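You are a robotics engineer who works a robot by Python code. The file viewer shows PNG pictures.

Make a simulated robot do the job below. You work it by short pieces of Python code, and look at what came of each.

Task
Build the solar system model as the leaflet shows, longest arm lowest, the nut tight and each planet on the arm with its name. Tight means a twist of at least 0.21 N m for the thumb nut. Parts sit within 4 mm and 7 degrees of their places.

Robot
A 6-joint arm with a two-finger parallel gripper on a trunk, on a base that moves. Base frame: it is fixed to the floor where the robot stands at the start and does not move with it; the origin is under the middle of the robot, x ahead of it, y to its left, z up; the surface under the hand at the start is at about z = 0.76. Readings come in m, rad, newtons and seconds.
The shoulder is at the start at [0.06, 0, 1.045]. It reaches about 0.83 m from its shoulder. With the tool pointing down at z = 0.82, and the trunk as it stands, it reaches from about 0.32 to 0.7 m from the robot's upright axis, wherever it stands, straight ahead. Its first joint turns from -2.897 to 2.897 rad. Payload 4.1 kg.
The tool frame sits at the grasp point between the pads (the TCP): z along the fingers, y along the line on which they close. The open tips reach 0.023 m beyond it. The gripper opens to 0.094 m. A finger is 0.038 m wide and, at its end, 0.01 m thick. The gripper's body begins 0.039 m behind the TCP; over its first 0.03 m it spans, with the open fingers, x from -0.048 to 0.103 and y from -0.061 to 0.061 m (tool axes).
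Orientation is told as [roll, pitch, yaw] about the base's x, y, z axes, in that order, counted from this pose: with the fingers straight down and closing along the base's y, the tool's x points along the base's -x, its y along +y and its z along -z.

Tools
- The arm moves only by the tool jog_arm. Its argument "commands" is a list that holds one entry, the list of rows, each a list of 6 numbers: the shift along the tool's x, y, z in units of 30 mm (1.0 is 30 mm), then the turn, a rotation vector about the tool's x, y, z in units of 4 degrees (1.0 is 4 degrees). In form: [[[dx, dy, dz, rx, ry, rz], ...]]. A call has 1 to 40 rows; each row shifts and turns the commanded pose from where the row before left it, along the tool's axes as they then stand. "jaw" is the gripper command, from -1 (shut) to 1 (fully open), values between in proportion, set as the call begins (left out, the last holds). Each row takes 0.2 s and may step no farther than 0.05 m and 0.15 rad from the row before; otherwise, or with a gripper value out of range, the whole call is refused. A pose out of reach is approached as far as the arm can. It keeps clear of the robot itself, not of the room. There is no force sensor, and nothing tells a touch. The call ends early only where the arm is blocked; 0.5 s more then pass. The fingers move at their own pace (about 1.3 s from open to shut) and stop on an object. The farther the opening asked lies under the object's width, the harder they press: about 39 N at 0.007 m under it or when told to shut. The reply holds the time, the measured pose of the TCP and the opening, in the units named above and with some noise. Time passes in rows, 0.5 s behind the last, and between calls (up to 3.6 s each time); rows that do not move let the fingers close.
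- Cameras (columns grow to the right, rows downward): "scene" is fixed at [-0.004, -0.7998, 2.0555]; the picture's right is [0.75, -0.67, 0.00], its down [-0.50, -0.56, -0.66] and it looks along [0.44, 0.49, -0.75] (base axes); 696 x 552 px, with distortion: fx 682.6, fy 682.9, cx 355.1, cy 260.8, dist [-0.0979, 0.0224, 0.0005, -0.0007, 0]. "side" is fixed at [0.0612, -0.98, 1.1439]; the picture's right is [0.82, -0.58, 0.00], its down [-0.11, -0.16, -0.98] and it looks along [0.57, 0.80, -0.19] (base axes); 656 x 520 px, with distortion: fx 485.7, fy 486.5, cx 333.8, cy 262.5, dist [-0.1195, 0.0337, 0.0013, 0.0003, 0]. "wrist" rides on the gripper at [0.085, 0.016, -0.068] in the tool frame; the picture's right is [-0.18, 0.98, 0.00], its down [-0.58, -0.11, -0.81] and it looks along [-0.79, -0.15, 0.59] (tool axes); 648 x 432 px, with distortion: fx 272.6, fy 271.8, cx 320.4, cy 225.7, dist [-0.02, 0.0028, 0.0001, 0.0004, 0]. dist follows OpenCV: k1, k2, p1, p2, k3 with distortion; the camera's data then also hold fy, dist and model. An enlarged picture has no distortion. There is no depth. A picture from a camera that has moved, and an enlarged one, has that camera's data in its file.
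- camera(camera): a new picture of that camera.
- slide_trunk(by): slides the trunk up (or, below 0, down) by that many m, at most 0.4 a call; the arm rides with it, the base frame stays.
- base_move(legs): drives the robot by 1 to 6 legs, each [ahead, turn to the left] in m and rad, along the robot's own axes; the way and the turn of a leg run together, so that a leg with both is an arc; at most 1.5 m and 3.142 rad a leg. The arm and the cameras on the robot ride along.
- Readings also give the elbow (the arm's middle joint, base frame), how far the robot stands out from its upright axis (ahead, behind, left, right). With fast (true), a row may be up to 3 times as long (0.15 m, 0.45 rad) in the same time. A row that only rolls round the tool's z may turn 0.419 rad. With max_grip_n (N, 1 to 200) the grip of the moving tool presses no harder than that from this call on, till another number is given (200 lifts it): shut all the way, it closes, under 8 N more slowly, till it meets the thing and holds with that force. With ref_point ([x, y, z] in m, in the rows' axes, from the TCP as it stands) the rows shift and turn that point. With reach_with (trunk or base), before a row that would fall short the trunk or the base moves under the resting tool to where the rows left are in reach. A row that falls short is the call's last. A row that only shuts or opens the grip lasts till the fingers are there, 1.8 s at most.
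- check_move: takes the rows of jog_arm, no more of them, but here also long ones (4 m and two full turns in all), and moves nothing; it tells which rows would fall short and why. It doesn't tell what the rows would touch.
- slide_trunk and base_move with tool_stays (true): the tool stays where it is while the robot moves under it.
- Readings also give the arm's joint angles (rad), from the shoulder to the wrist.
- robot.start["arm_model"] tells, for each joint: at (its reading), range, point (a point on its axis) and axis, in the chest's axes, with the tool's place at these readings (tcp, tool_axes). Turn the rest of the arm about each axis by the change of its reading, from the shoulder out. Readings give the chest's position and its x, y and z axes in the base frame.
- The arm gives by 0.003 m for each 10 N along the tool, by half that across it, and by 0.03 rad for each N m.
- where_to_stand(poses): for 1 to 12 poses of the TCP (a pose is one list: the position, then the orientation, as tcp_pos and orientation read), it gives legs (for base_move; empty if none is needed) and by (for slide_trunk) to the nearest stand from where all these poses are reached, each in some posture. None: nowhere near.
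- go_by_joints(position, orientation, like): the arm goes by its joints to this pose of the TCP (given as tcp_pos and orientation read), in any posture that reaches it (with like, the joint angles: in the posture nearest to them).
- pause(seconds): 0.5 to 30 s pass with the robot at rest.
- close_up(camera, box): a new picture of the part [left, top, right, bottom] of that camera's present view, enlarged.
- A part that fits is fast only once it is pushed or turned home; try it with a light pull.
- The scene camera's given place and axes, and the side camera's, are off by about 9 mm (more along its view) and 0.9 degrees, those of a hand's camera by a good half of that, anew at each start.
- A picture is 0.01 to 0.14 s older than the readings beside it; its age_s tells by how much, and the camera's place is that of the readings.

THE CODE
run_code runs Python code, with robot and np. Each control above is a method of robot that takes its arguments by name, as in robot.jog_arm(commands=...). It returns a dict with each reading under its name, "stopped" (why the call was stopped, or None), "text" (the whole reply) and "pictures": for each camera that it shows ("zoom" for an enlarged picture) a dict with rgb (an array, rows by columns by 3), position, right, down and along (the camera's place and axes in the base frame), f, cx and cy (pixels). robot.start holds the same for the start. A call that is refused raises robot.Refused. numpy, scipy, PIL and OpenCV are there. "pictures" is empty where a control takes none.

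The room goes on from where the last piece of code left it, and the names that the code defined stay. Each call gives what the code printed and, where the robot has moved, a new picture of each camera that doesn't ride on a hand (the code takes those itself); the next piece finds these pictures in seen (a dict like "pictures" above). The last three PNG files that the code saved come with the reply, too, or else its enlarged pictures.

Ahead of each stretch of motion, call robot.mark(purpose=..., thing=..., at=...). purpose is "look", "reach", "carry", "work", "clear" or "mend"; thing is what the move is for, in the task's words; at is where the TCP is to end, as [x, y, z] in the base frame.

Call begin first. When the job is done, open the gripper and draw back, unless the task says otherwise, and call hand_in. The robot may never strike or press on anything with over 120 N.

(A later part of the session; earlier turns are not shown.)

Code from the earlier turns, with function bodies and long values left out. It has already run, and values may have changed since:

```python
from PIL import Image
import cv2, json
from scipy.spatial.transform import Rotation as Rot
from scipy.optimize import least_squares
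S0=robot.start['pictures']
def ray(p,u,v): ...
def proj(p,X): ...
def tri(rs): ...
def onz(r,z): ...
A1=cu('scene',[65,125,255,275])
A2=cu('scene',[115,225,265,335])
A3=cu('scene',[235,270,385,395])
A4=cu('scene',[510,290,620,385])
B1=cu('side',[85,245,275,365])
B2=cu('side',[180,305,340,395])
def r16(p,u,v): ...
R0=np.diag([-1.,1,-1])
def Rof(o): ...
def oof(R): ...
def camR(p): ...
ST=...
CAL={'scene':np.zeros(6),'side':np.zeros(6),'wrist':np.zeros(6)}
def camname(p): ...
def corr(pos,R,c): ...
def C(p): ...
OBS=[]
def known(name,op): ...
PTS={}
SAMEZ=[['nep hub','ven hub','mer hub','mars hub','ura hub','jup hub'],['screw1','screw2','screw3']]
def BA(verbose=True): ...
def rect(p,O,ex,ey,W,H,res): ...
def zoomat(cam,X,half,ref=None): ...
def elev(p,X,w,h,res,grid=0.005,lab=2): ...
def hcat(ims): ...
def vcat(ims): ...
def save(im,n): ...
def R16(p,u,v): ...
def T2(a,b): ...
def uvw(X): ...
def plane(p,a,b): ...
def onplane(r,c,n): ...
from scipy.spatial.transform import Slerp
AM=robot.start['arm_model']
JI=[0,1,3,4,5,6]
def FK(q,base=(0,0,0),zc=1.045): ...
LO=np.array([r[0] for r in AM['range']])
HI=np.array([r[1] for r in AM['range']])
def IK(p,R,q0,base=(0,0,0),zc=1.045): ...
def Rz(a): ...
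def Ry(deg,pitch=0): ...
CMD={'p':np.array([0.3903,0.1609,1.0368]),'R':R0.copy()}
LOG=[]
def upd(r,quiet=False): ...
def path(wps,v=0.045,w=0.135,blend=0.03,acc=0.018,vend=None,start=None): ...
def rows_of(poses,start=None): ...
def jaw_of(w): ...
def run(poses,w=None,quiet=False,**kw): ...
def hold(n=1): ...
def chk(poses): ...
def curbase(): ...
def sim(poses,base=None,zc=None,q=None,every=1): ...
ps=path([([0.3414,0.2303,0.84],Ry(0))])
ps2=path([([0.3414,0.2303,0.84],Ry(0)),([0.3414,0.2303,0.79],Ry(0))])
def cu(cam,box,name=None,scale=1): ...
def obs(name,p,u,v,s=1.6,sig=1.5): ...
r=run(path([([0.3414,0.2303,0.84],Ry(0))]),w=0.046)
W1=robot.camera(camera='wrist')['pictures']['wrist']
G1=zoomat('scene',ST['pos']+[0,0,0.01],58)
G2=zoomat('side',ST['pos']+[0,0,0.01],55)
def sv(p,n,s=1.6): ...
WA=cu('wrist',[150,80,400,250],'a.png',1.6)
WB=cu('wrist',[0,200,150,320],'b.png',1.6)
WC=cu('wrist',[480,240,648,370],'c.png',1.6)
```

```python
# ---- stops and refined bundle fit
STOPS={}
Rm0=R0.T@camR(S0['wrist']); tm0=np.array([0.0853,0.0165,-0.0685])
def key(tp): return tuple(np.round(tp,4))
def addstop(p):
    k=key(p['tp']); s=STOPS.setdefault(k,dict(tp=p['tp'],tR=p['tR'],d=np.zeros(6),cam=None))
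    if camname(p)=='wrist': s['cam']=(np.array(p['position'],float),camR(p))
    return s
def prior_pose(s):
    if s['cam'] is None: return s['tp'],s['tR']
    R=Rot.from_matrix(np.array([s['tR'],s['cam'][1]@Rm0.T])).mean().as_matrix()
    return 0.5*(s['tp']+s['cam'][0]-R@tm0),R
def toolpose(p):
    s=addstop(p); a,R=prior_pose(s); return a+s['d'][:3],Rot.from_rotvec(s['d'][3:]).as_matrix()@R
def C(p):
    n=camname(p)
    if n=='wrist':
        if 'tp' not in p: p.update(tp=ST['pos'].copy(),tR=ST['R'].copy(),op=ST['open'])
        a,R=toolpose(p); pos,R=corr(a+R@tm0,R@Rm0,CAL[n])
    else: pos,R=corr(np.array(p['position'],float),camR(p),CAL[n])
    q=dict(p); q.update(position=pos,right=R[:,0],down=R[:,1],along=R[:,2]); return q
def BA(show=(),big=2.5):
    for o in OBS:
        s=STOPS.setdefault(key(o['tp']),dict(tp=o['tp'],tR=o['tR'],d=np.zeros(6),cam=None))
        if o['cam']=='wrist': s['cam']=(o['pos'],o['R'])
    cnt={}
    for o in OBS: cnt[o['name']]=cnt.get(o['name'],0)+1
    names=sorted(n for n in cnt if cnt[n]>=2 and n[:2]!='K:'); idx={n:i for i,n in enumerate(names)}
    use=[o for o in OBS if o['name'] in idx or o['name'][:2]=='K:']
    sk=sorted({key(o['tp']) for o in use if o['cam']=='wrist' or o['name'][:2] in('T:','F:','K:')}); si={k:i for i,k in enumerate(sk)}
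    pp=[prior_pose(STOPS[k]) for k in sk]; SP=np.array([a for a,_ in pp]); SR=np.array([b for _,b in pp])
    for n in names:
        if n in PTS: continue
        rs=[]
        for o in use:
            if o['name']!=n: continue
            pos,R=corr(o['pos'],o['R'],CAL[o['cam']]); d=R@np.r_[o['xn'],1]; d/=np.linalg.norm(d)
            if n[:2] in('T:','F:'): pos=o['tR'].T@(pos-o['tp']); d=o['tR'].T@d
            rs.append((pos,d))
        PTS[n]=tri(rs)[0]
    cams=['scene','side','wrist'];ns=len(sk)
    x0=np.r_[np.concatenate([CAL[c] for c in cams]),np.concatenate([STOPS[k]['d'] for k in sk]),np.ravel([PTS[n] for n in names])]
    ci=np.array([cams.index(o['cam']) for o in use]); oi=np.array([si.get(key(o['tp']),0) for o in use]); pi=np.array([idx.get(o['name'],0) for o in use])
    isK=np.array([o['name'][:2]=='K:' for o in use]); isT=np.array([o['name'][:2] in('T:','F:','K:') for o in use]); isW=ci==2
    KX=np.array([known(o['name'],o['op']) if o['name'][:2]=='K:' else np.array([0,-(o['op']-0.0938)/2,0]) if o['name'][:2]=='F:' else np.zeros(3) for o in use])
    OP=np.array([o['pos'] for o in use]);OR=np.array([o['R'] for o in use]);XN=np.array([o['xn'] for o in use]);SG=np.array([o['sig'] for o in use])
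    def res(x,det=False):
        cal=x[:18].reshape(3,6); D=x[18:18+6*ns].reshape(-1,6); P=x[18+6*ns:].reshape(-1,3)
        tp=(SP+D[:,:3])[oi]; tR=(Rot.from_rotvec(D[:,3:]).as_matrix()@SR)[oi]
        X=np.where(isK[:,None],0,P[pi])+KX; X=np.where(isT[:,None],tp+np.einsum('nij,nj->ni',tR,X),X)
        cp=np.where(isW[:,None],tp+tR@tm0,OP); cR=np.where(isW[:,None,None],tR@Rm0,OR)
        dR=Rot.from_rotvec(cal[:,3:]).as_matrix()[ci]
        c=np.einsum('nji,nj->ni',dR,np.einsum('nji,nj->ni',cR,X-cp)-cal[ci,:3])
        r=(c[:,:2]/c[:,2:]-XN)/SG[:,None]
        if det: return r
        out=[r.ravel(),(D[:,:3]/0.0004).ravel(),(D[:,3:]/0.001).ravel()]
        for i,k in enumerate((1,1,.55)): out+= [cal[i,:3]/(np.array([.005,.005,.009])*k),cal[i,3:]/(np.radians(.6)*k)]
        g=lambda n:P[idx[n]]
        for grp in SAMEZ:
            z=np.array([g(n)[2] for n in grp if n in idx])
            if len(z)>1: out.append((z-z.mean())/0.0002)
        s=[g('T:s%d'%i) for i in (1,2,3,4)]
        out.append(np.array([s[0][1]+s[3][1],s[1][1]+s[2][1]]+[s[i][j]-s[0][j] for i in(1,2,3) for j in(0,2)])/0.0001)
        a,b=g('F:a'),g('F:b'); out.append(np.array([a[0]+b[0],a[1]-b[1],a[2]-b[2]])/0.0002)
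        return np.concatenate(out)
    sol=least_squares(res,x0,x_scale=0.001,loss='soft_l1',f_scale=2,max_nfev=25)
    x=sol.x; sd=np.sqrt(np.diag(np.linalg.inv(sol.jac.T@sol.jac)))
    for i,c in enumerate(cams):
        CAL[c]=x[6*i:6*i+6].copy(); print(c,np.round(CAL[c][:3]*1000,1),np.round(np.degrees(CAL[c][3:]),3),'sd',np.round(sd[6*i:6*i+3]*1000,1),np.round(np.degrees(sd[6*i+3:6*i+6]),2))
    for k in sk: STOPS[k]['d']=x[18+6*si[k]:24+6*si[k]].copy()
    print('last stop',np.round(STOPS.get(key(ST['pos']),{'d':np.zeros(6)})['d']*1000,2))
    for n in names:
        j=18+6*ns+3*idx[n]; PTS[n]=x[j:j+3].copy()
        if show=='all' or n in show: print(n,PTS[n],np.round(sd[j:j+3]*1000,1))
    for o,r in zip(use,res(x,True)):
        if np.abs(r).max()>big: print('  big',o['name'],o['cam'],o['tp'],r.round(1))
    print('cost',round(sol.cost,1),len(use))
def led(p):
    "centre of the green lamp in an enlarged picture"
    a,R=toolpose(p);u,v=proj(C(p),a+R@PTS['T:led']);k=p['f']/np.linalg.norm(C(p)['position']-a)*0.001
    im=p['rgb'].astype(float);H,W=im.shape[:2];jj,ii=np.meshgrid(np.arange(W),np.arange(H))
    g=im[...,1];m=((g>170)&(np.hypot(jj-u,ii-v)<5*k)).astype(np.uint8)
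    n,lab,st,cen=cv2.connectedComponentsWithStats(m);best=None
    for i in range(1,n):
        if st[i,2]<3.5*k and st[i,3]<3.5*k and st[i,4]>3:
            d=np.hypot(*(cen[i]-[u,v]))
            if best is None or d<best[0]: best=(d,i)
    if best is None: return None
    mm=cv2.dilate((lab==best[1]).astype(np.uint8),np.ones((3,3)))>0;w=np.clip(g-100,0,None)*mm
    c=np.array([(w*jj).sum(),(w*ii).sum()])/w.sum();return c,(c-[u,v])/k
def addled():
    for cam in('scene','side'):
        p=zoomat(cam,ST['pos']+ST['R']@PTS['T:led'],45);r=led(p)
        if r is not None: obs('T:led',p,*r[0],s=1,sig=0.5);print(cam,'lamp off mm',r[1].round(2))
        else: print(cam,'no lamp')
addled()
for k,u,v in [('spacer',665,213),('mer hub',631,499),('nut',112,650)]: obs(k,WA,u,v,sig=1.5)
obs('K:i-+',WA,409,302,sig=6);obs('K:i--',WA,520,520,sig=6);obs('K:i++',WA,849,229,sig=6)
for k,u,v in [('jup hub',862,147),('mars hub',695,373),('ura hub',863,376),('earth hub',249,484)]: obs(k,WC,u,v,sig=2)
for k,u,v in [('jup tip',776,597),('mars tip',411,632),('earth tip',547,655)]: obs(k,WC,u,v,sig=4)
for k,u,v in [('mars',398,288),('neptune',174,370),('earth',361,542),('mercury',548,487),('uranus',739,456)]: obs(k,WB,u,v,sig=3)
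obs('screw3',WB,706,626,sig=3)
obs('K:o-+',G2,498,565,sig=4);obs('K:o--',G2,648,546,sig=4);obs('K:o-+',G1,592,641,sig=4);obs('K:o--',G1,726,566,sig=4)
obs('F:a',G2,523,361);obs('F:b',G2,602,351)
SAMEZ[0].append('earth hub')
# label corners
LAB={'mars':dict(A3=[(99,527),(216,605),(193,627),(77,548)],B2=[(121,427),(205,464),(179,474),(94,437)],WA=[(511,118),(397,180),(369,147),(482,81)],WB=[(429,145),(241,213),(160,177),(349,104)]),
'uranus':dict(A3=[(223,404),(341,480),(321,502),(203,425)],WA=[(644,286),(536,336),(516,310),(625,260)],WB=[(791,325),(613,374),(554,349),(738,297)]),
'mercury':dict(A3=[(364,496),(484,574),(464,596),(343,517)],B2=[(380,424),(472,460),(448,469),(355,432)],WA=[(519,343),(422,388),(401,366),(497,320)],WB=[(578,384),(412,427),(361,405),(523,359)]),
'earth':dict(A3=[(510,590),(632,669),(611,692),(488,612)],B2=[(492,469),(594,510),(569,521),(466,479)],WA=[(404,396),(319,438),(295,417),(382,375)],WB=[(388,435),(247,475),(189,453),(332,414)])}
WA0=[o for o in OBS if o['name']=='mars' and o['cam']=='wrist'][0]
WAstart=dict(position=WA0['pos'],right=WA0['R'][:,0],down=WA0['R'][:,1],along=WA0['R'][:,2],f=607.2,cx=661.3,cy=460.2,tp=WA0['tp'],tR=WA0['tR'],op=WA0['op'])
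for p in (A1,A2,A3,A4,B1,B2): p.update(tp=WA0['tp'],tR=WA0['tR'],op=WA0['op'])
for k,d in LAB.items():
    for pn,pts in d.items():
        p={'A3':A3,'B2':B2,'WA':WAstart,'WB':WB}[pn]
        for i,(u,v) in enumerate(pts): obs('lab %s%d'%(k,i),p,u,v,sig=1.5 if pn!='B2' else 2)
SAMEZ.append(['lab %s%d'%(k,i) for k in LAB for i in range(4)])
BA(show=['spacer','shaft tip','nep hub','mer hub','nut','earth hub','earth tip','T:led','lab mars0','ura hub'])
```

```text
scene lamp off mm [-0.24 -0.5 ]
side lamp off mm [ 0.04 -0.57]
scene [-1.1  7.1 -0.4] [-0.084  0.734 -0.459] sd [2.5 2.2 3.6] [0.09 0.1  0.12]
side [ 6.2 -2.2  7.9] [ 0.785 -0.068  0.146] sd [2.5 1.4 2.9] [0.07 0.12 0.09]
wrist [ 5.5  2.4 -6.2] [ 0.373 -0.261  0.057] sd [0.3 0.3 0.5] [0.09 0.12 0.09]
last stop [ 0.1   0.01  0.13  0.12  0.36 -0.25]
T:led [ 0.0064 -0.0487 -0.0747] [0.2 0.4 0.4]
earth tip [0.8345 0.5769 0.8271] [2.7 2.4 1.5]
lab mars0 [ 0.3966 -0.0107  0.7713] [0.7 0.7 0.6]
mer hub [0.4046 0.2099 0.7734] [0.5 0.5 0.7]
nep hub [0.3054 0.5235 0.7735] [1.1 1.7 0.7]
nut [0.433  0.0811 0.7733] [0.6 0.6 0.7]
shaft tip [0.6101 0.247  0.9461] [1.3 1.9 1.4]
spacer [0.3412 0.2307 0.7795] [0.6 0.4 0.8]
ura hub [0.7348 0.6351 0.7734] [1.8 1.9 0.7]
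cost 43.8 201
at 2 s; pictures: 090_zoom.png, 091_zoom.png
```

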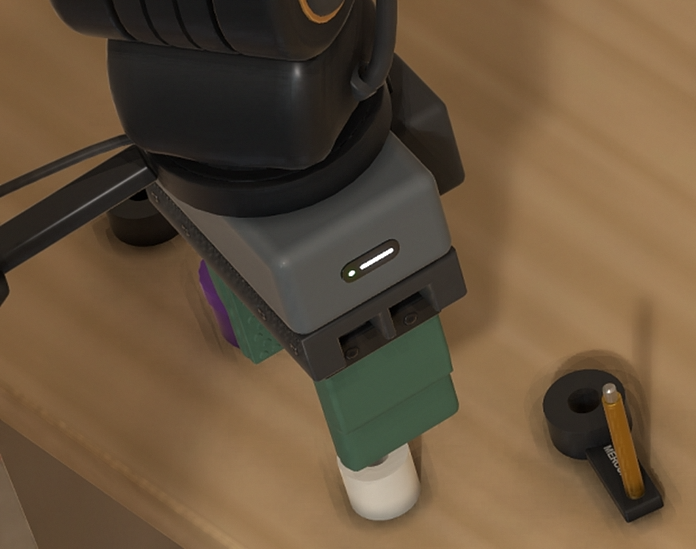

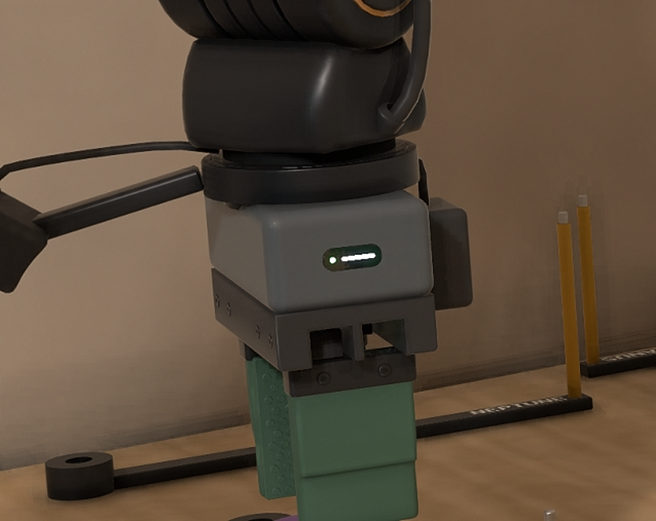

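```python
FA=cu('scene',[130,130,250,225],'a.png',1.6)
FB=cu('side',[130,250,240,320],'b.png',1.6)
TILES1=[cu('wrist',b) for b in ([480,240,648,370],[540,30,648,130])]
sp=PTS['spacer']
robot.mark(purpose='reach',thing='spacer',at=[sp[0],sp[1],0.7925])
run(path([([sp[0],sp[1],0.793],Ry(0))]))
robot.mark(purpose='carry',thing='spacer',at=[0.610,0.247,0.915])
r=run(hold(1),w=0,max_grip_n=20)
Wg=zoomat('wrist',ST['pos']+[0,0,-0.02],90);sv(Wg,'c.png')
```

```text
t 2.9 tcp [0.3417 0.2303 0.7919] ori [-0.11  0.   -0.06] open 0.0461 | off mm [ 0.5 -0.4 -1.1] mrad [-2.  0. -1.] | q [-0.688, 0.639, 0.0, 2.157, -0.002, 0.346, 0.689] chest [0.0004, -0.0011, 1.0453] base [-0.0015, 0.0037, 0.001] stopped None
t 4.6 tcp [0.3398 0.2311 0.7917] ori [-0.11  0.   -0.06] open 0.0205 | off mm [-1.4  0.4 -1.3] mrad [-2.  0. -1.] | q [-0.689, 0.639, 0.0, 2.157, -0.003, 0.346, 0.693] chest [0.0003, -0.0012, 1.0453] base [-0.0015, 0.0037, 0.001] stopped None
at 5 s; pictures: scene, side, a.png, b.png, c.png
```

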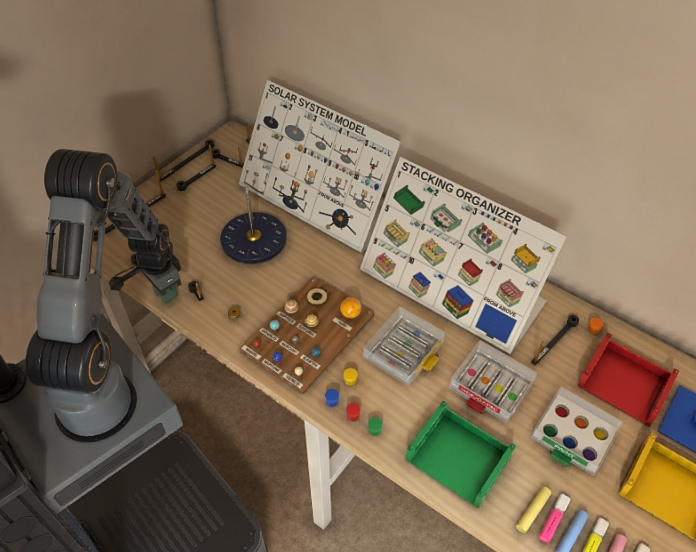

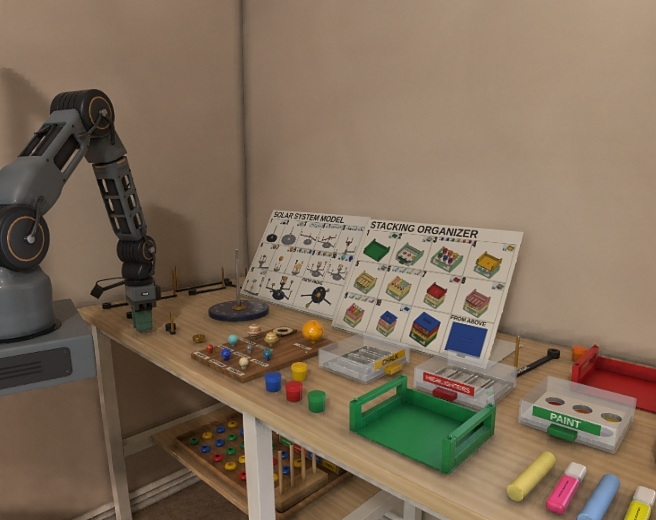

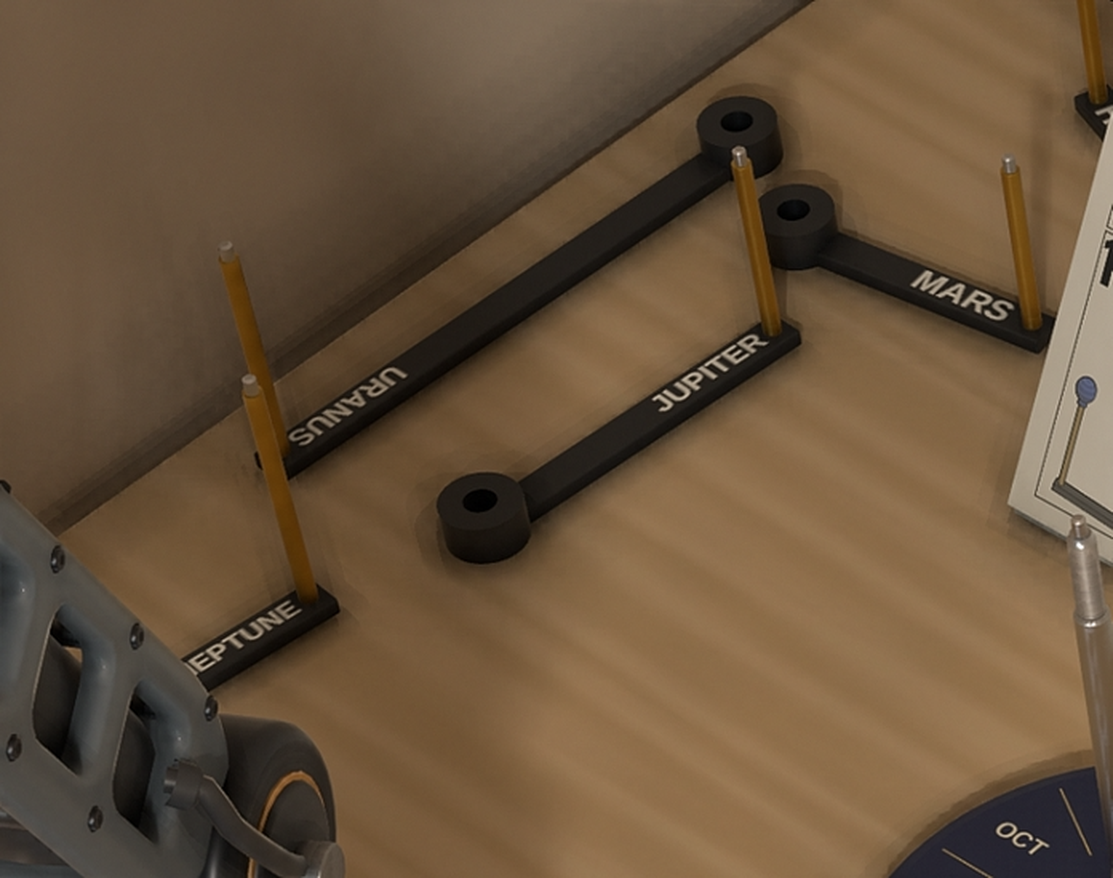

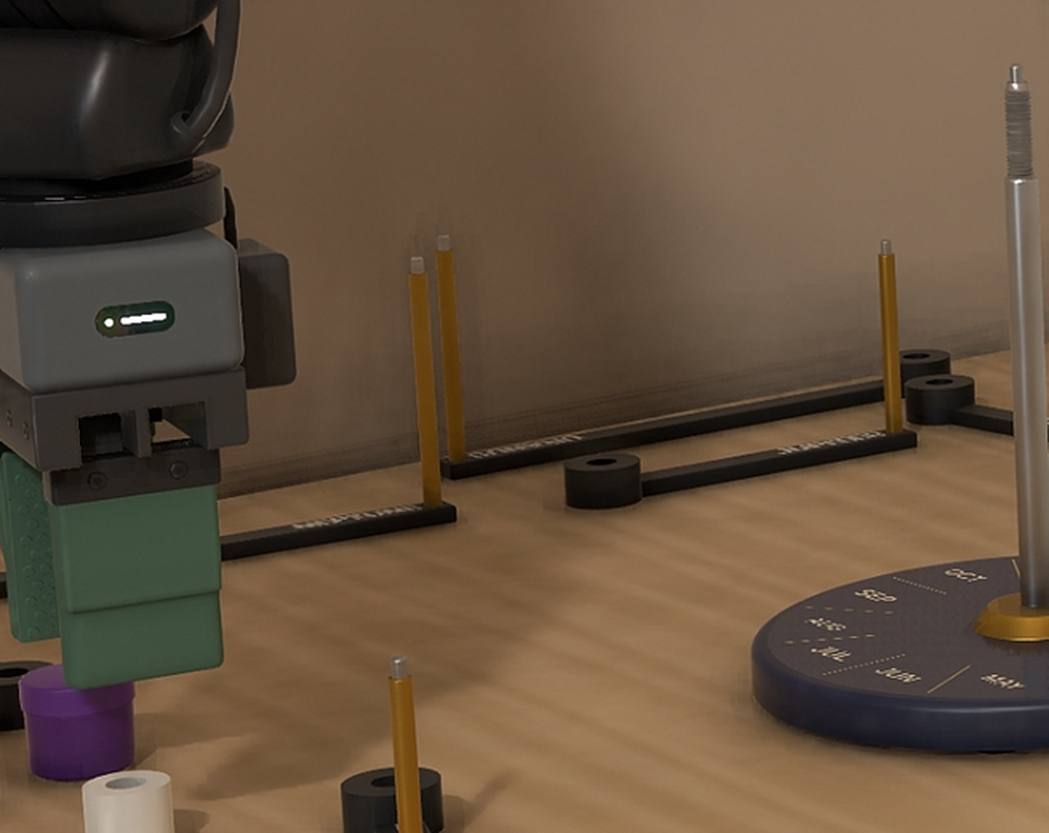

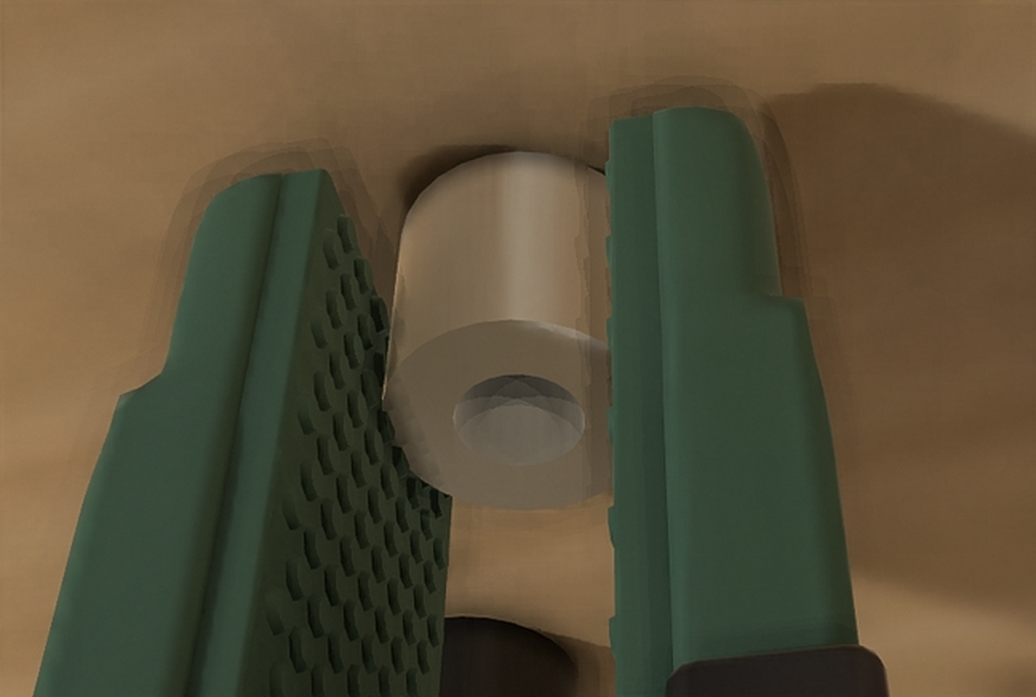

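```python
for k,a,b in [('nep tip',(248,378),(418,258)),('ura tip',(225,245),(443,236))]: obs(k,FA,*a,sig=2.5);obs(k,FB,*b,sig=2)
obs('jup hub',FA,479,501);obs('jup hub',FB,600,462)
obs('ura hub',FA,736,121);obs('mars hub',FA,793,210);obs('mars hub',FB,938,382);obs('ura hub',FB,925,356)
addled()
Wg0=Wg
sh=PTS['shaft tip']
ps=path([([0.345,0.231,0.86],Ry(0)),([0.55,0.245,1.0],Ry(0)),([sh[0],sh[1],0.999],Ry(0))]);chk(ps)
run(ps)
addled()
Wh=zoomat('wrist',ST['pos']+[0,0,-0.045],80);sv(Wh,'a.png')
Hs=zoomat('side',[sh[0],sh[1],0.95],45);Hc=zoomat('scene',[sh[0],sh[1],0.95],50)
sv(Hs,'b.png');sv(Hc,'c.png')
```

```text
scene lamp off mm [ 1.38 -0.43]
side lamp off mm [1.38 0.28]
10 rows: every row is in reach
t 7.1 tcp [0.607  0.2476 0.998 ] ori [-0.11  0.   -0.06] open 0.0205 | off mm [-3.1  0.6 -1. ] mrad [-2.  0. -1.] | q [-0.426, 0.887, 0.0, 0.906, -0.002, 1.349, 0.424] chest [0.0002, -0.0013, 1.0453] base [-0.0015, 0.0037, 0.001] stopped None
scene lamp off mm [ 0.33 -1.01]
side lamp off mm [ 0.47 -0.39]
at 7 s; pictures: scene, side, a.png, b.png, c.png
```

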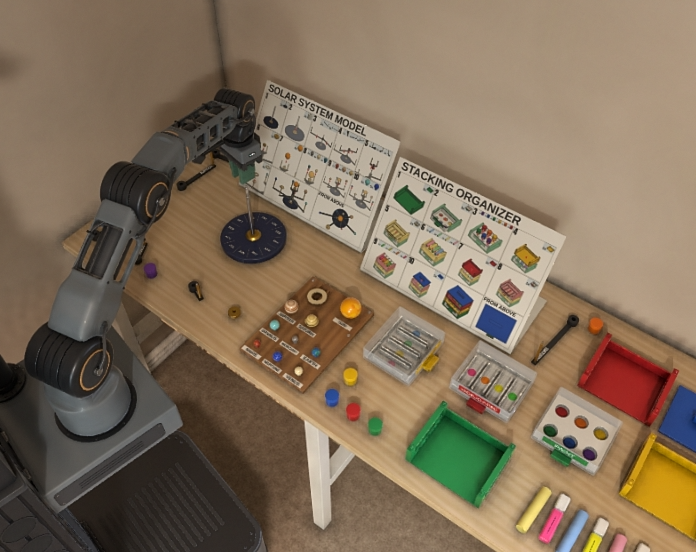

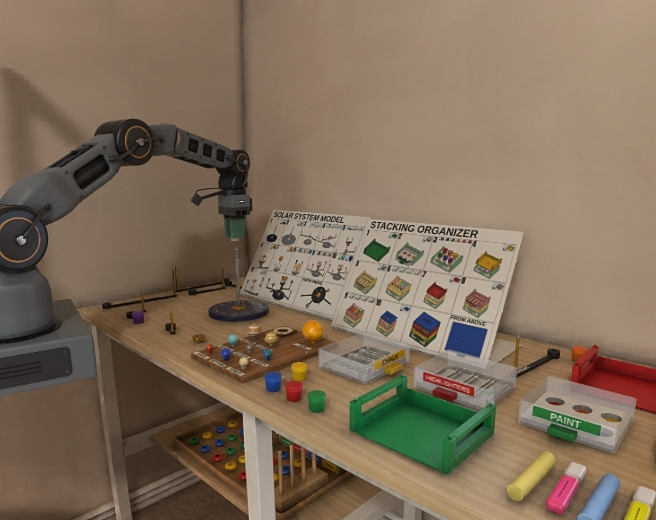

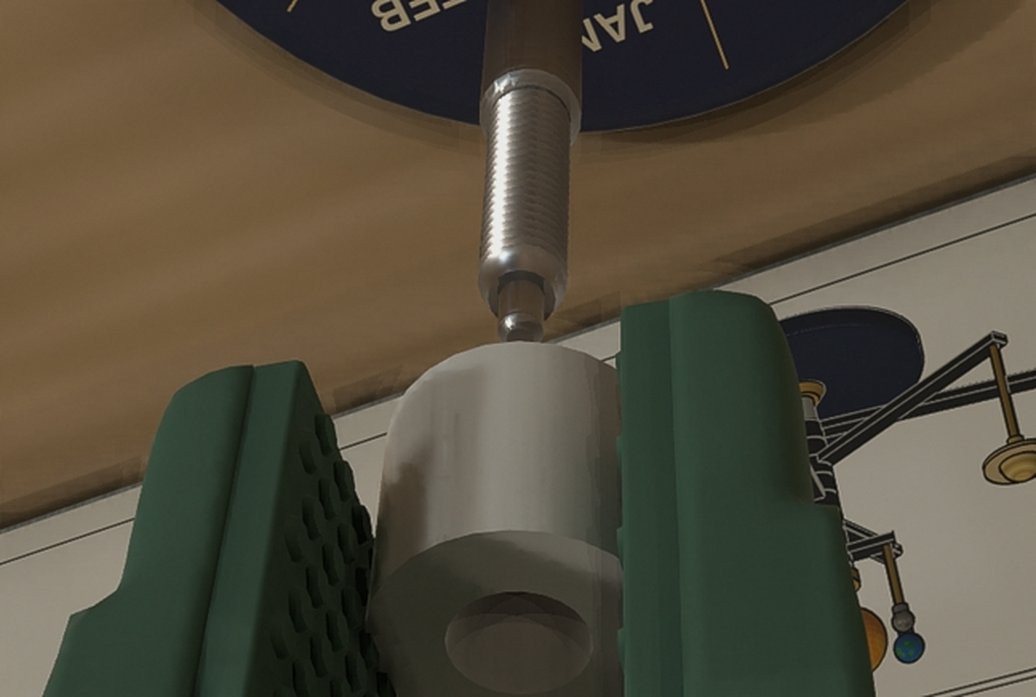

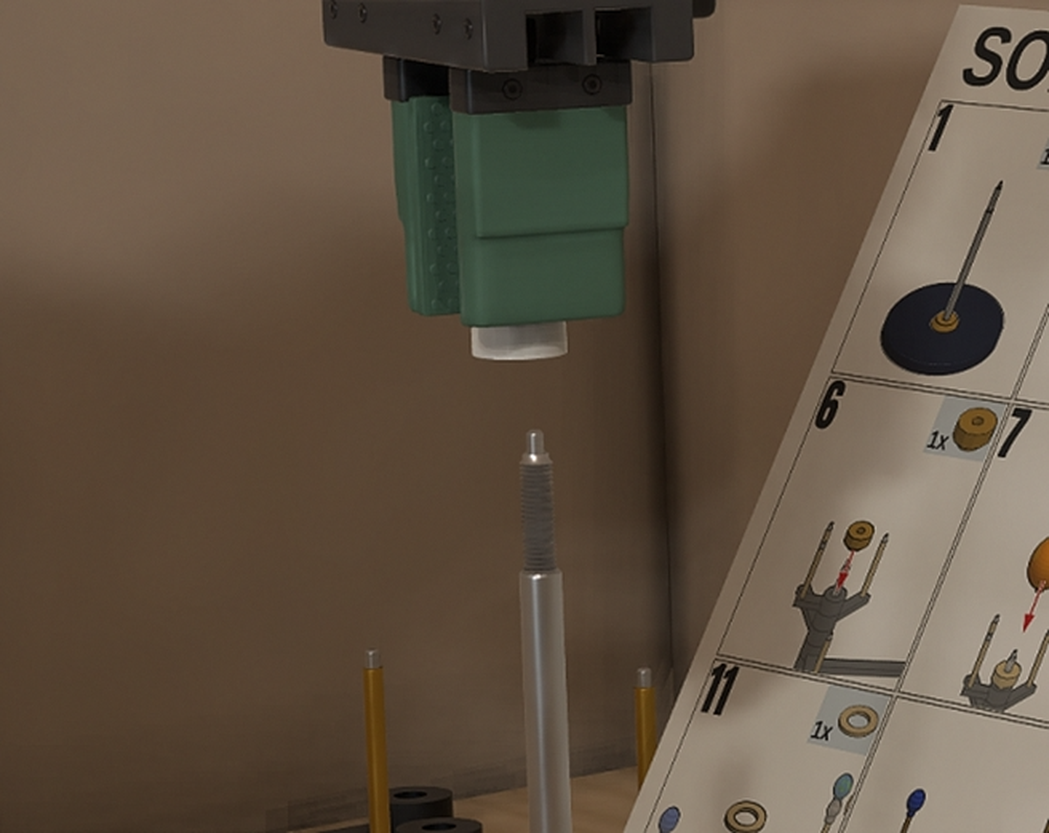

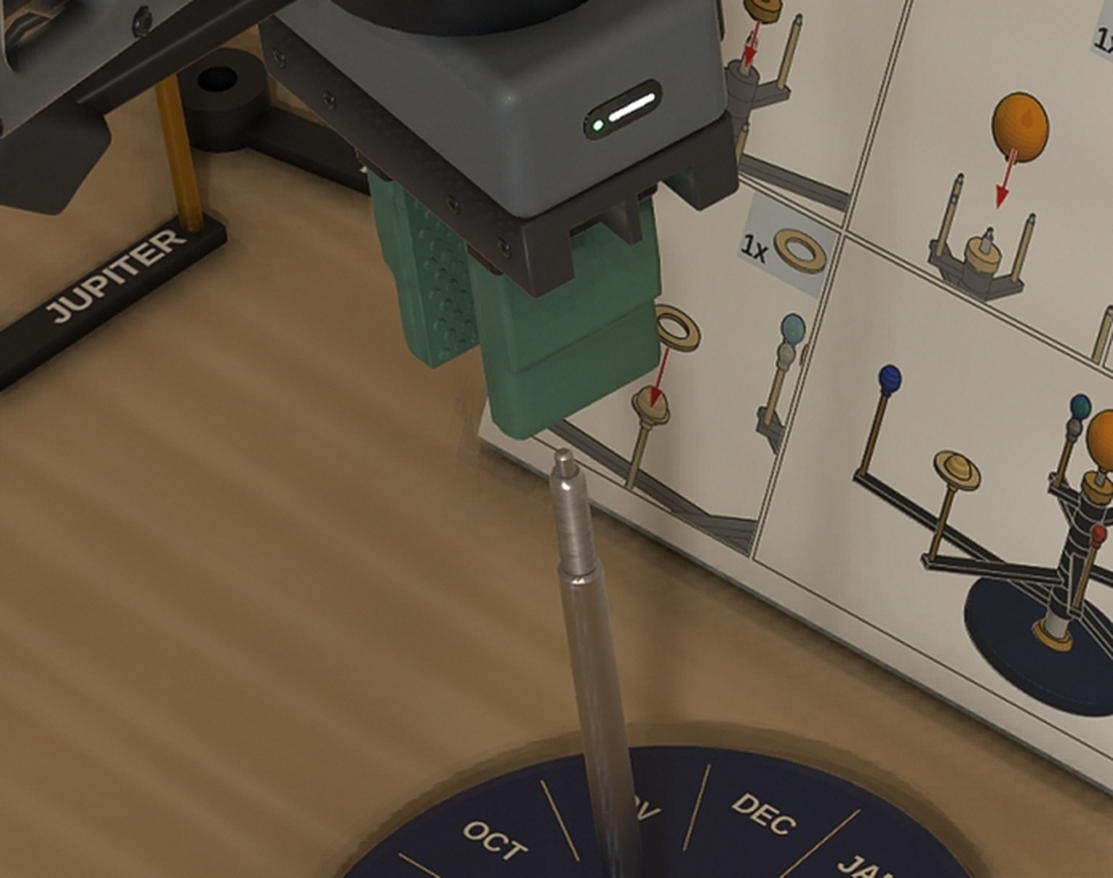

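```python
from scipy.ndimage import map_coordinates, gaussian_filter
EZ=np.array([0,0,1.])
def basis(c,cam,ax):
    e1=cam-c; e1=e1-ax*(e1@ax); e1/=np.linalg.norm(e1); return e1,np.cross(ax,e1)
def arc(c,r,cam,a0=0,a1=360,n=40,ax=EZ):
    "0 deg faces the camera"
    e1,e2=basis(c,cam,ax);t=np.radians(np.linspace(a0,a1,n))[:,None];return [c+r*(np.cos(t)*e1+np.sin(t)*e2)]
def sil(c0,c1,r,cam,n=20,sides=(1,-1)):
    ax=(c1-c0)/np.linalg.norm(c1-c0);e1,e2=basis(c0,cam,ax);d=(cam-c0)@e1;a=np.arccos(r/d);t=np.linspace(0,1,n)[:,None]
    return [c0+t*(c1-c0)+r*(np.cos(a)*e1+s*np.sin(a)*e2) for s in sides]
def sph(c,r,cam,a0=0,a1=360,n=60,ax=EZ):
    "0 deg is the top"
    d=np.linalg.norm(cam-c);w=(cam-c)/d;e1=ax-w*(ax@w);e1/=np.linalg.norm(e1);e2=np.cross(w,e1);t=np.radians(np.linspace(a0,a1,n))[:,None]
    return [c+w*r*r/d+r*np.sqrt(1-r*r/d/d)*(np.cos(t)*e1+np.sin(t)*e2)]
def line(a,b,n=20): return [a+np.linspace(0,1,n)[:,None]*(b-a)]
def gboxes(op):
    h=op/2;B=[((-.026,-.049,-.092),(.026,.049,-.039)),((-.048,-.02,-.083),(-.026,.02,-.048)),((-.04,-.04,-.22),(.04,.04,-.092))]
    for s in(1,-1):
        for x,y0,y1,z0,z1 in((.019,h,h+.010,.004,.023),(.019,h,h+.013,-.027,.004),(.02,h+.001,h+.015,-.038,-.027)):
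            B.append(((-x,min(s*y0,s*y1),z0),(x,max(s*y0,s*y1),z1)))
    return np.array(B)
def hidden(p,X,m=0.0005):
    a,R=toolpose(p);o=R.T@(C(p)['position']-a);Y=(X-a)@R;d=Y-o;hid=np.zeros(len(X),bool)
    B=list(gboxes(p['op']))
    if camname(p)!='wrist': B.append(np.array([(.068,0.002,-.088),(.105,.032,-.05)]))
    for lo,hi in B:
        with np.errstate(divide='ignore',invalid='ignore'):
            t0=(lo-m-o)/d;t1=(hi+m-o)/d
        tn=np.minimum(t0,t1).max(1);tf=np.maximum(t0,t1).min(1);hid|=(tn<tf)&(tn<1)&(tf>0)
    return hid
def fit(views,model,x0,sd0,search=(1.5,0.7,0.4,0.3),out=None,minc=1.2,crop=True,quiet=False,tile=520):
    "model(x,name,campos)->curves; search in mm"
    x=np.array(x0,float);sd0=np.array(sd0,float);cs=[C(p) for p in views];ims=[gaussian_filter(np.sqrt(p['rgb'].astype(float))*16,(0.8,0.8,0)) for p in views]
    for sr in search:
        data=[]
        for p,c,im in zip(views,cs,ims):
            cur=model(x,camname(p),c['position']);X=np.vstack(cur);uv=proj(c,X)
            T=np.vstack([np.gradient(proj(c,k),axis=0) for k in cur]);T/=np.linalg.norm(T,axis=1)[:,None]+1e-9;N=np.stack([-T[:,1],T[:,0]],1)
            k=c['f']*0.001/np.linalg.norm(X.mean(0)-c['position']);rad=max(sr*k,1.5);s=np.arange(-rad-1,rad+1.01,0.25)
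            prof=0
            for dt in(-1.5,0,1.5):
                G=uv[:,None]+N[:,None]*s[None,:,None]+T[:,None]*dt
                prof=prof+np.stack([map_coordinates(im[...,j],[G[...,1],G[...,0]],order=1,mode='nearest') for j in range(3)],-1)/3
            g=np.linalg.norm(prof[:,4:]-prof[:,:-4],axis=2)/np.sqrt(3);s2=s[2:-2]
            j=(g*np.exp(-0.5*(s2/rad/1.2)**2)).argmax(1);off=np.zeros(len(X));gm=np.zeros(len(X));ok=np.ones(len(X),bool)
            for i in range(len(X)):
                a=j[i]
                while 0<a<len(s2)-1 and max(g[i,a-1],g[i,a+1])>g[i,a]: a+=1 if g[i,a+1]>g[i,a-1] else -1
                if a in(0,len(s2)-1): ok[i]=False;continue
                lo,hi=max(a-4,0),min(a+5,len(s2));w=np.clip(g[i,lo:hi]-0.7*g[i,a],0,None);off[i]=(w*s2[lo:hi]).sum()/(w.sum()+1e-12);gm[i]=g[i,a]
            H,W=im.shape[:2];vis=(uv[:,0]>3)&(uv[:,0]<W-4)&(uv[:,1]>3)&(uv[:,1]<H-4)&~hidden(p,X)
            ok&=vis&(gm>minc);data.append((uv+N*off[:,None],N,ok,vis,k))
        def res(x):
            o=[(x-x0)/sd0]
            for p,c,(E,N,ok,vis,k) in zip(views,cs,data):
                uv=proj(c,np.vstack(model(x,camname(p),c['position'])));o.append((((uv-E)*N).sum(1)/max(0.6,0.1*k))[ok])
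            return np.concatenate(o)
        sol=least_squares(res,x,x_scale=np.minimum(sd0,0.001),loss='cauchy',f_scale=max(1,sr*1.5));x=sol.x
    sd=np.sqrt(np.diag(np.linalg.pinv(sol.jac.T@sol.jac)));tiles=[];msg=[]
    for p,c,(E,N,ok,vis,k) in zip(views,cs,data):
        uv=proj(c,np.vstack(model(x,camname(p),c['position'])));r=((uv-E)*N).sum(1)[ok]/k
        msg.append('%s %d/%d med %.2fmm'%(camname(p),ok.sum(),vis.sum(),np.median(np.abs(r)) if ok.any() else -1))
        if vis.any():
            lo=uv[vis].min(0)-4*k;hi=uv[vis].max(0)+4*k;sc=tile/(hi-lo).max();M=np.array([[sc,0,-lo[0]*sc],[0,sc,-lo[1]*sc]])
            t=cv2.warpAffine((255*(p['rgb']/255.)**0.7).astype(np.uint8),M,(int((hi-lo)[0]*sc),int((hi-lo)[1]*sc)),flags=cv2.INTER_CUBIC)
            for (u,v),o,vi in zip((uv-lo)*sc,ok,vis):
                if vi: cv2.circle(t,(int(u*16),int(v*16)),16,(0,255,0) if o else (255,0,0),-1,cv2.LINE_AA,4)
            tiles.append(t)
    if not quiet: print(' fit',np.round(x*1000,2),'sd',np.round(sd*1000,2),'|','; '.join(msg))
    fit.img=hcat(tiles) if tiles else np.zeros((10,10,3),np.uint8)
    if out: save(fit.img,out)
    return x
def m_shaft(x,nm,cam,low=0.05):
    c=np.array(x[:3]);z=lambda d:c-EZ*d
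    cur=sph(z(0.002),0.002,cam,-80,80,14)+sil(z(0.002),z(0.0035),0.002,cam,5)+sil(z(0.011),z(0.030),x[3],cam,20)+sil(z(0.037),z(0.037+low),x[4],cam,40)
    return cur
Wh2=zoomat('wrist',ST['pos']+[0,0,-0.03],85)
xs=fit([Hs,Hc],m_shaft,[*sh+[0,0,0.001],0.0038,0.005],[.003,.003,.003,.0003,.0003]);i1=fit.img
xw=fit([Wh],lambda x,n,c:m_shaft(x,n,c,0.02),xs,[.003,.003,.0001,.0001,.0001],search=(1.5,1,0.6,0.3,0.2));i2=fit.img
xa=fit([Hs,Hc,Wh],lambda x,n,c:m_shaft(x,n,c,0.02),xw,[.003,.003,.003,.0003,.0003]);i3=fit.img
def m_spacer(x,nm,cam):
    c=np.array(x[:3]);ax=np.array([x[5],x[6],1]);ax/=np.linalg.norm(ax);b=c-ax*0.02
    if nm=='wrist': return arc(c,x[3],cam,ax=ax,n=60)+arc(c,x[4],cam,ax=ax)+arc(b,x[3],cam,-75,75,30,ax=ax)
    return sil(b+ax*0.001,b+ax*0.008,x[3],cam,12)+arc(b,x[3],cam,-70,70,20,ax=ax)
a,R=toolpose(Wh2)
xp=fit([Wh2,Hs],m_spacer,[*(a+R@[0,0,0.0125]),0.011,0.0052,0,0],[.003,.003,.003,.0001,.0003,.02,.02],search=(1.5,1,0.6,0.3,0.2));i4=fit.img
print('spacer in tool',R.T@(xp[:3]-a))
save(hcat([i1,i2,i3]),'a.png');save(i4,'b.png')
```

```text
fit [610.52 246.47 947.48   3.89   4.97] sd [0.15 0.29 0.3  0.03 0.03] | side 128/144 med 0.12mm; scene 143/144 med 0.12mm
 fit [609.32 247.09 947.47   3.85   4.93] sd [0.11 0.03 0.1  0.02 0.01] | wrist 103/131 med 0.02mm
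 fit [610.67 246.73 946.19   3.9    5.  ] sd [0.02 0.01 0.11 0.02 0.01] | side 132/144 med 0.11mm; scene 134/144 med 0.15mm; wrist 103/135 med 0.02mm
 fit [607.94 248.38 985.17  10.88   5.24  -0.82   3.18] sd [0.06 0.03 0.06 0.03 0.02 1.97 3.15] | wrist 90/93 med 0.02mm; side 38/38 med 0.13mm
spacer in tool [-0.0006  0.0001  0.0127]
at 7 s; pictures: a.png, b.png
```

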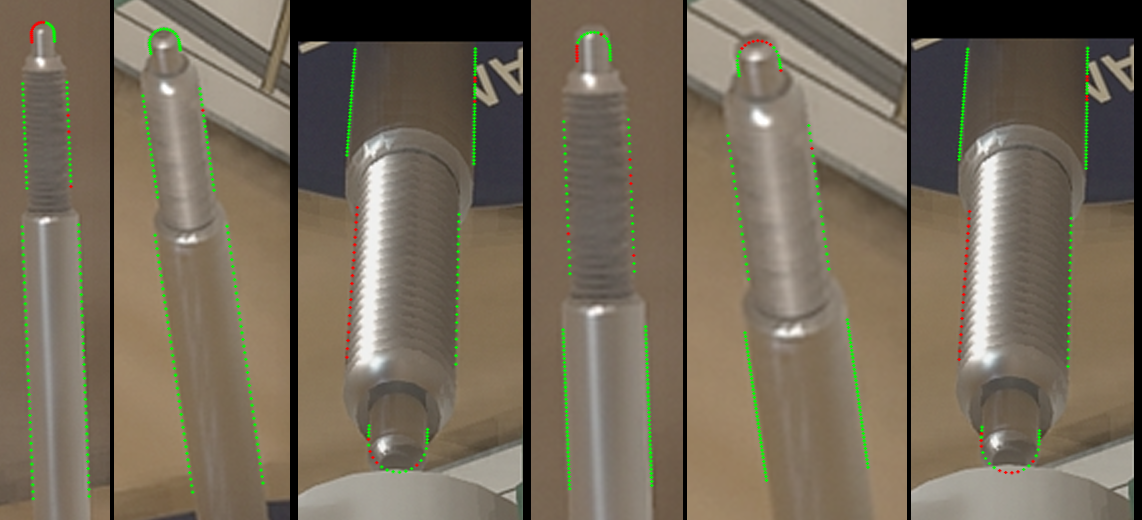

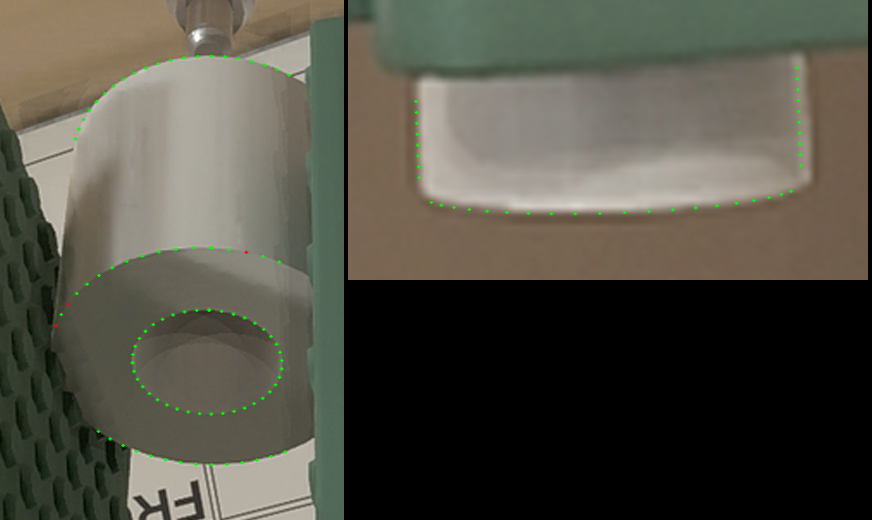

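```python
def pobs(name,p,X,mm=0.2):
    c=C(p);u,v=proj(c,X);obs(name,p,u,v,s=1,sig=max(0.4,mm*0.001*c['f']/np.linalg.norm(X-c['position'])))
def bearing_offset(items):
    "items: (picture, A, B) fitted in that picture alone; gives B-A in the plane"
    N=[];b=[]
    for p,A,B in items:
        o=C(p)['position'];da=(A[:3]-o)[:2];db=(B[:3]-o)[:2];n=np.array([-da[1],da[0]])/np.linalg.norm(da)
        N.append(n);b.append(n@db*np.linalg.norm(da)/np.linalg.norm(db));print('  ',camname(p),'across',n.round(2),round(b[-1]*1000,2),'mm; own fit',np.round((B[:3]-A[:3])*1000,2))
    return np.linalg.lstsq(np.array(N),np.array(b),rcond=None)[0]
OBS[:]=[o for o in OBS if o['name']!='shaft tip']
SHx={}
for p in (Hs,Hc,Wh):
    x=fit([p],lambda x,n,c:m_shaft(x,n,c,0.02),[*xa[:2],0.947,0.0039,0.005],[.001,.001,.001,.0002,.0001],search=(1.5,1,0.6,0.3,0.2));pobs('shaft tip',p,x[:3],0.25)
Wt=cu('wrist',[230,0,400,110],'a.png',1.6)
Wu=cu('wrist',[400,20,648,230],'b.png',1.6)
Wv=cu('wrist',[0,20,250,230],'c.png',1.6)
BA(show=['shaft tip','T:led','nep tip','ura tip','nep hub'])
```

```text
fit [610.53 246.69 946.22   3.24   5.07] sd [0.41 0.92 0.19 0.06 0.03] | side 136/144 med 0.04mm
 fit [610.79 246.8  947.16   3.95   4.95] sd [0.39 0.66 0.69 0.04 0.04] | scene 143/144 med 0.06mm
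 fit [610.4  246.8  946.02   3.89   4.99] sd [0.77 0.2  1.05 0.04 0.04] | wrist 105/133 med 0.02mm
scene [-0.7  6.6  0.5] [-0.124  0.701 -0.417] sd [2.2 1.9 2.2] [0.07 0.08 0.08]
side [ 6.  -1.7  8.6] [ 0.787 -0.084  0.219] sd [1.9 1.2 1.8] [0.05 0.09 0.07]
wrist [ 5.5  2.5 -6.1] [ 0.424 -0.292  0.072] sd [0.2 0.3 0.4] [0.08 0.09 0.07]
last stop [-0.    0.07  0.11  0.17 -0.13 -0.03]
T:led [ 0.0064 -0.0489 -0.0747] [0.2 0.3 0.4]
nep hub [0.305  0.5234 0.7735] [1.  1.5 0.6]
nep tip [0.5179 0.5411 0.8523] [1.  1.9 1.1]
shaft tip [0.6104 0.247  0.9462] [0.4 0.5 0.5]
ura tip [0.5454 0.6022 0.8474] [1.1 2.  1.1]
  big ura hub side [0.3418 0.2307 0.8387] [-5.4 -0.2]
cost 57.8 216
at 7 s; pictures: a.png, b.png, c.png
```

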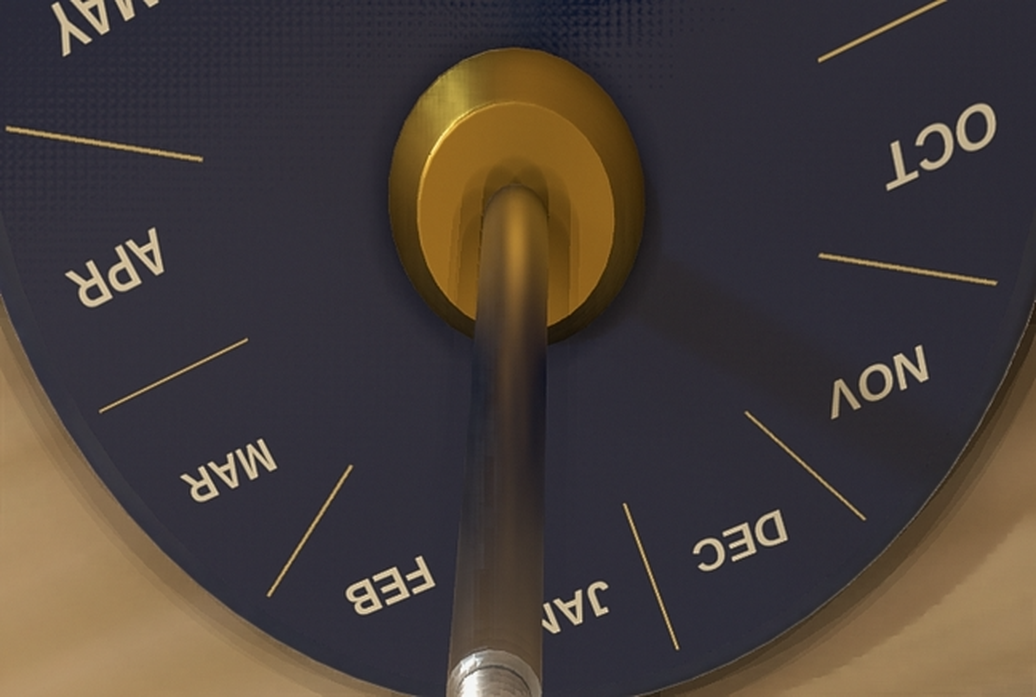

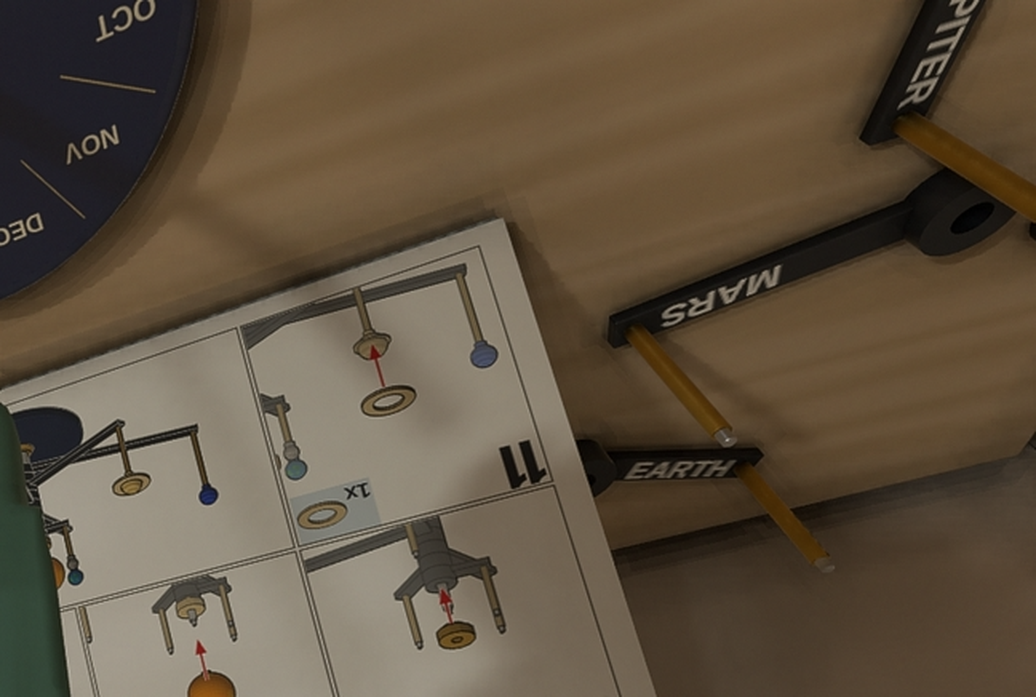

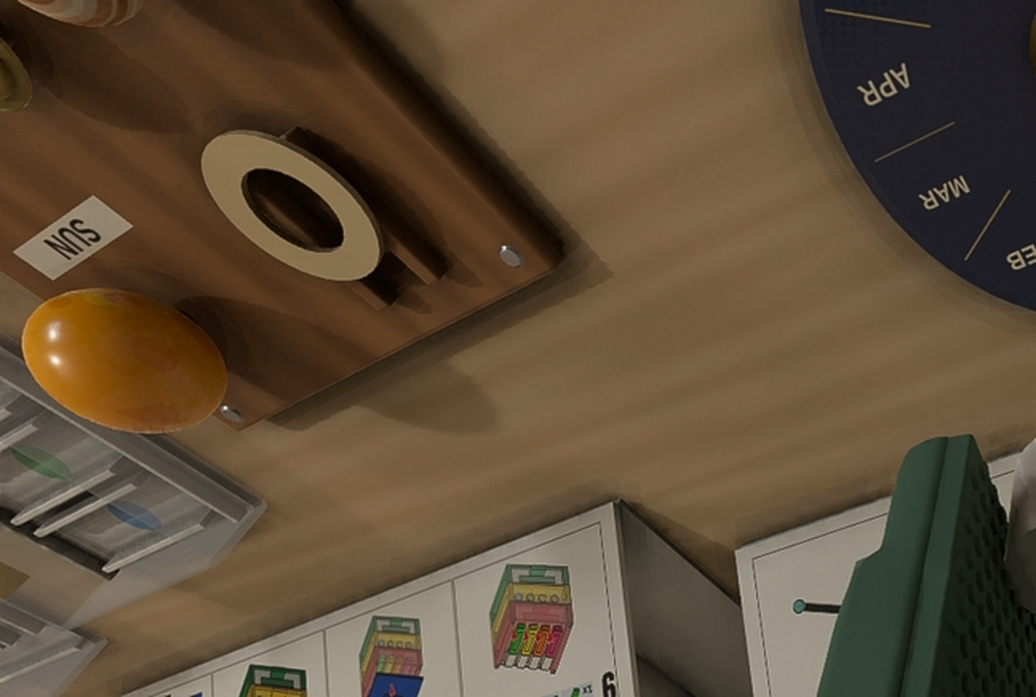

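```python
obs('screw1',Wv,511,256,sig=2);obs('screw2',Wv,232,413,sig=2);obs('ring',Wv,294,209,sig=3)
obs('L ura',Wv,799,606);obs('L nep3',Wu,484,355);obs('mars hub',Wu,972,218,sig=2);obs('mars tip',Wu,731,442,sig=3);obs('earth tip',Wu,829,568,sig=3)
OBS[:]=[o for o in OBS if not(o['name']=='ura hub' and o['cam']=='side')]
BA(show=['shaft tip','earth hub','earth tip','mars hub','mars tip','nep hub','nep tip'])
sh=PTS['shaft tip']
SS=lambda x,n,c:m_shaft(x,n,c,0.02)
its=[]
for p,q in((Wh2,Wh),(Hs,Hs)):
    a,R=toolpose(p)
    A=fit([p],m_spacer,[*(a+R@[-0.0006,0,0.0127]),0.0109,0.00524,0,0],[.001,.001,.001,.0001,.0001,.003,.003],search=(1,0.6,0.3,0.2))
    B=fit([q],SS,[*sh,0.0039,0.005],[.001,.001,.001,.0002,.0001],search=(1,0.6,0.3,0.2))
    its.append((p,A,B))
d=bearing_offset(its);print(d*1000)
```

```text
scene [-0.   6.1  0.4] [-0.136  0.678 -0.435] sd [2.1 1.9 2.2] [0.07 0.08 0.07]
side [ 6.1 -1.8  8.4] [ 0.781 -0.084  0.214] sd [1.9 1.2 1.8] [0.06 0.09 0.06]
wrist [ 5.5  2.5 -6.3] [ 0.449 -0.285  0.04 ] sd [0.2 0.3 0.4] [0.07 0.09 0.07]
last stop [-0.04 -0.01  0.18 -0.35  0.21 -0.24]
earth tip [0.8333 0.5765 0.8268] [2.2 2.  1.4]
mars hub [0.723  0.5863 0.7734] [1.  1.2 0.6]
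mars tip [0.7525 0.5003 0.8324] [1.3 1.4 1. ]
nep hub [0.3049 0.5235 0.7735] [0.9 1.5 0.6]
nep tip [0.5178 0.5413 0.8521] [1.  1.9 1.1]
shaft tip [0.6104 0.2469 0.9462] [0.4 0.5 0.5]
cost 49.8 222
 fit [607.92 248.38 985.31  10.9    5.25   1.74   0.13] sd [0.33 0.08 0.32 0.06 0.03 2.54 2.29] | wrist 89/92 med 0.02mm
 fit [610.34 246.74 946.17   3.92   5.  ] sd [0.52 0.14 0.7  0.03 0.03] | wrist 108/134 med 0.01mm
 fit [607.97 248.21 985.2   11.1    5.24   0.06  -0.27] sd [0.41 0.91 0.14 0.06 0.1  2.85 2.99] | side 39/39 med 0.04mm
 fit [610.24 246.93 946.04   3.24   5.06] sd [0.4  0.91 0.19 0.05 0.03] | side 136/144 med 0.05mm
   wrist across [0.25 0.97] -0.95 mm; own fit [  2.42  -1.63 -39.14]
   side across [-0.92  0.4 ] -2.6 mm; own fit [  2.27  -1.28 -39.16]
[ 2.16  -1.539]
at 7 s; pictures: none, as the robot has not moved
```

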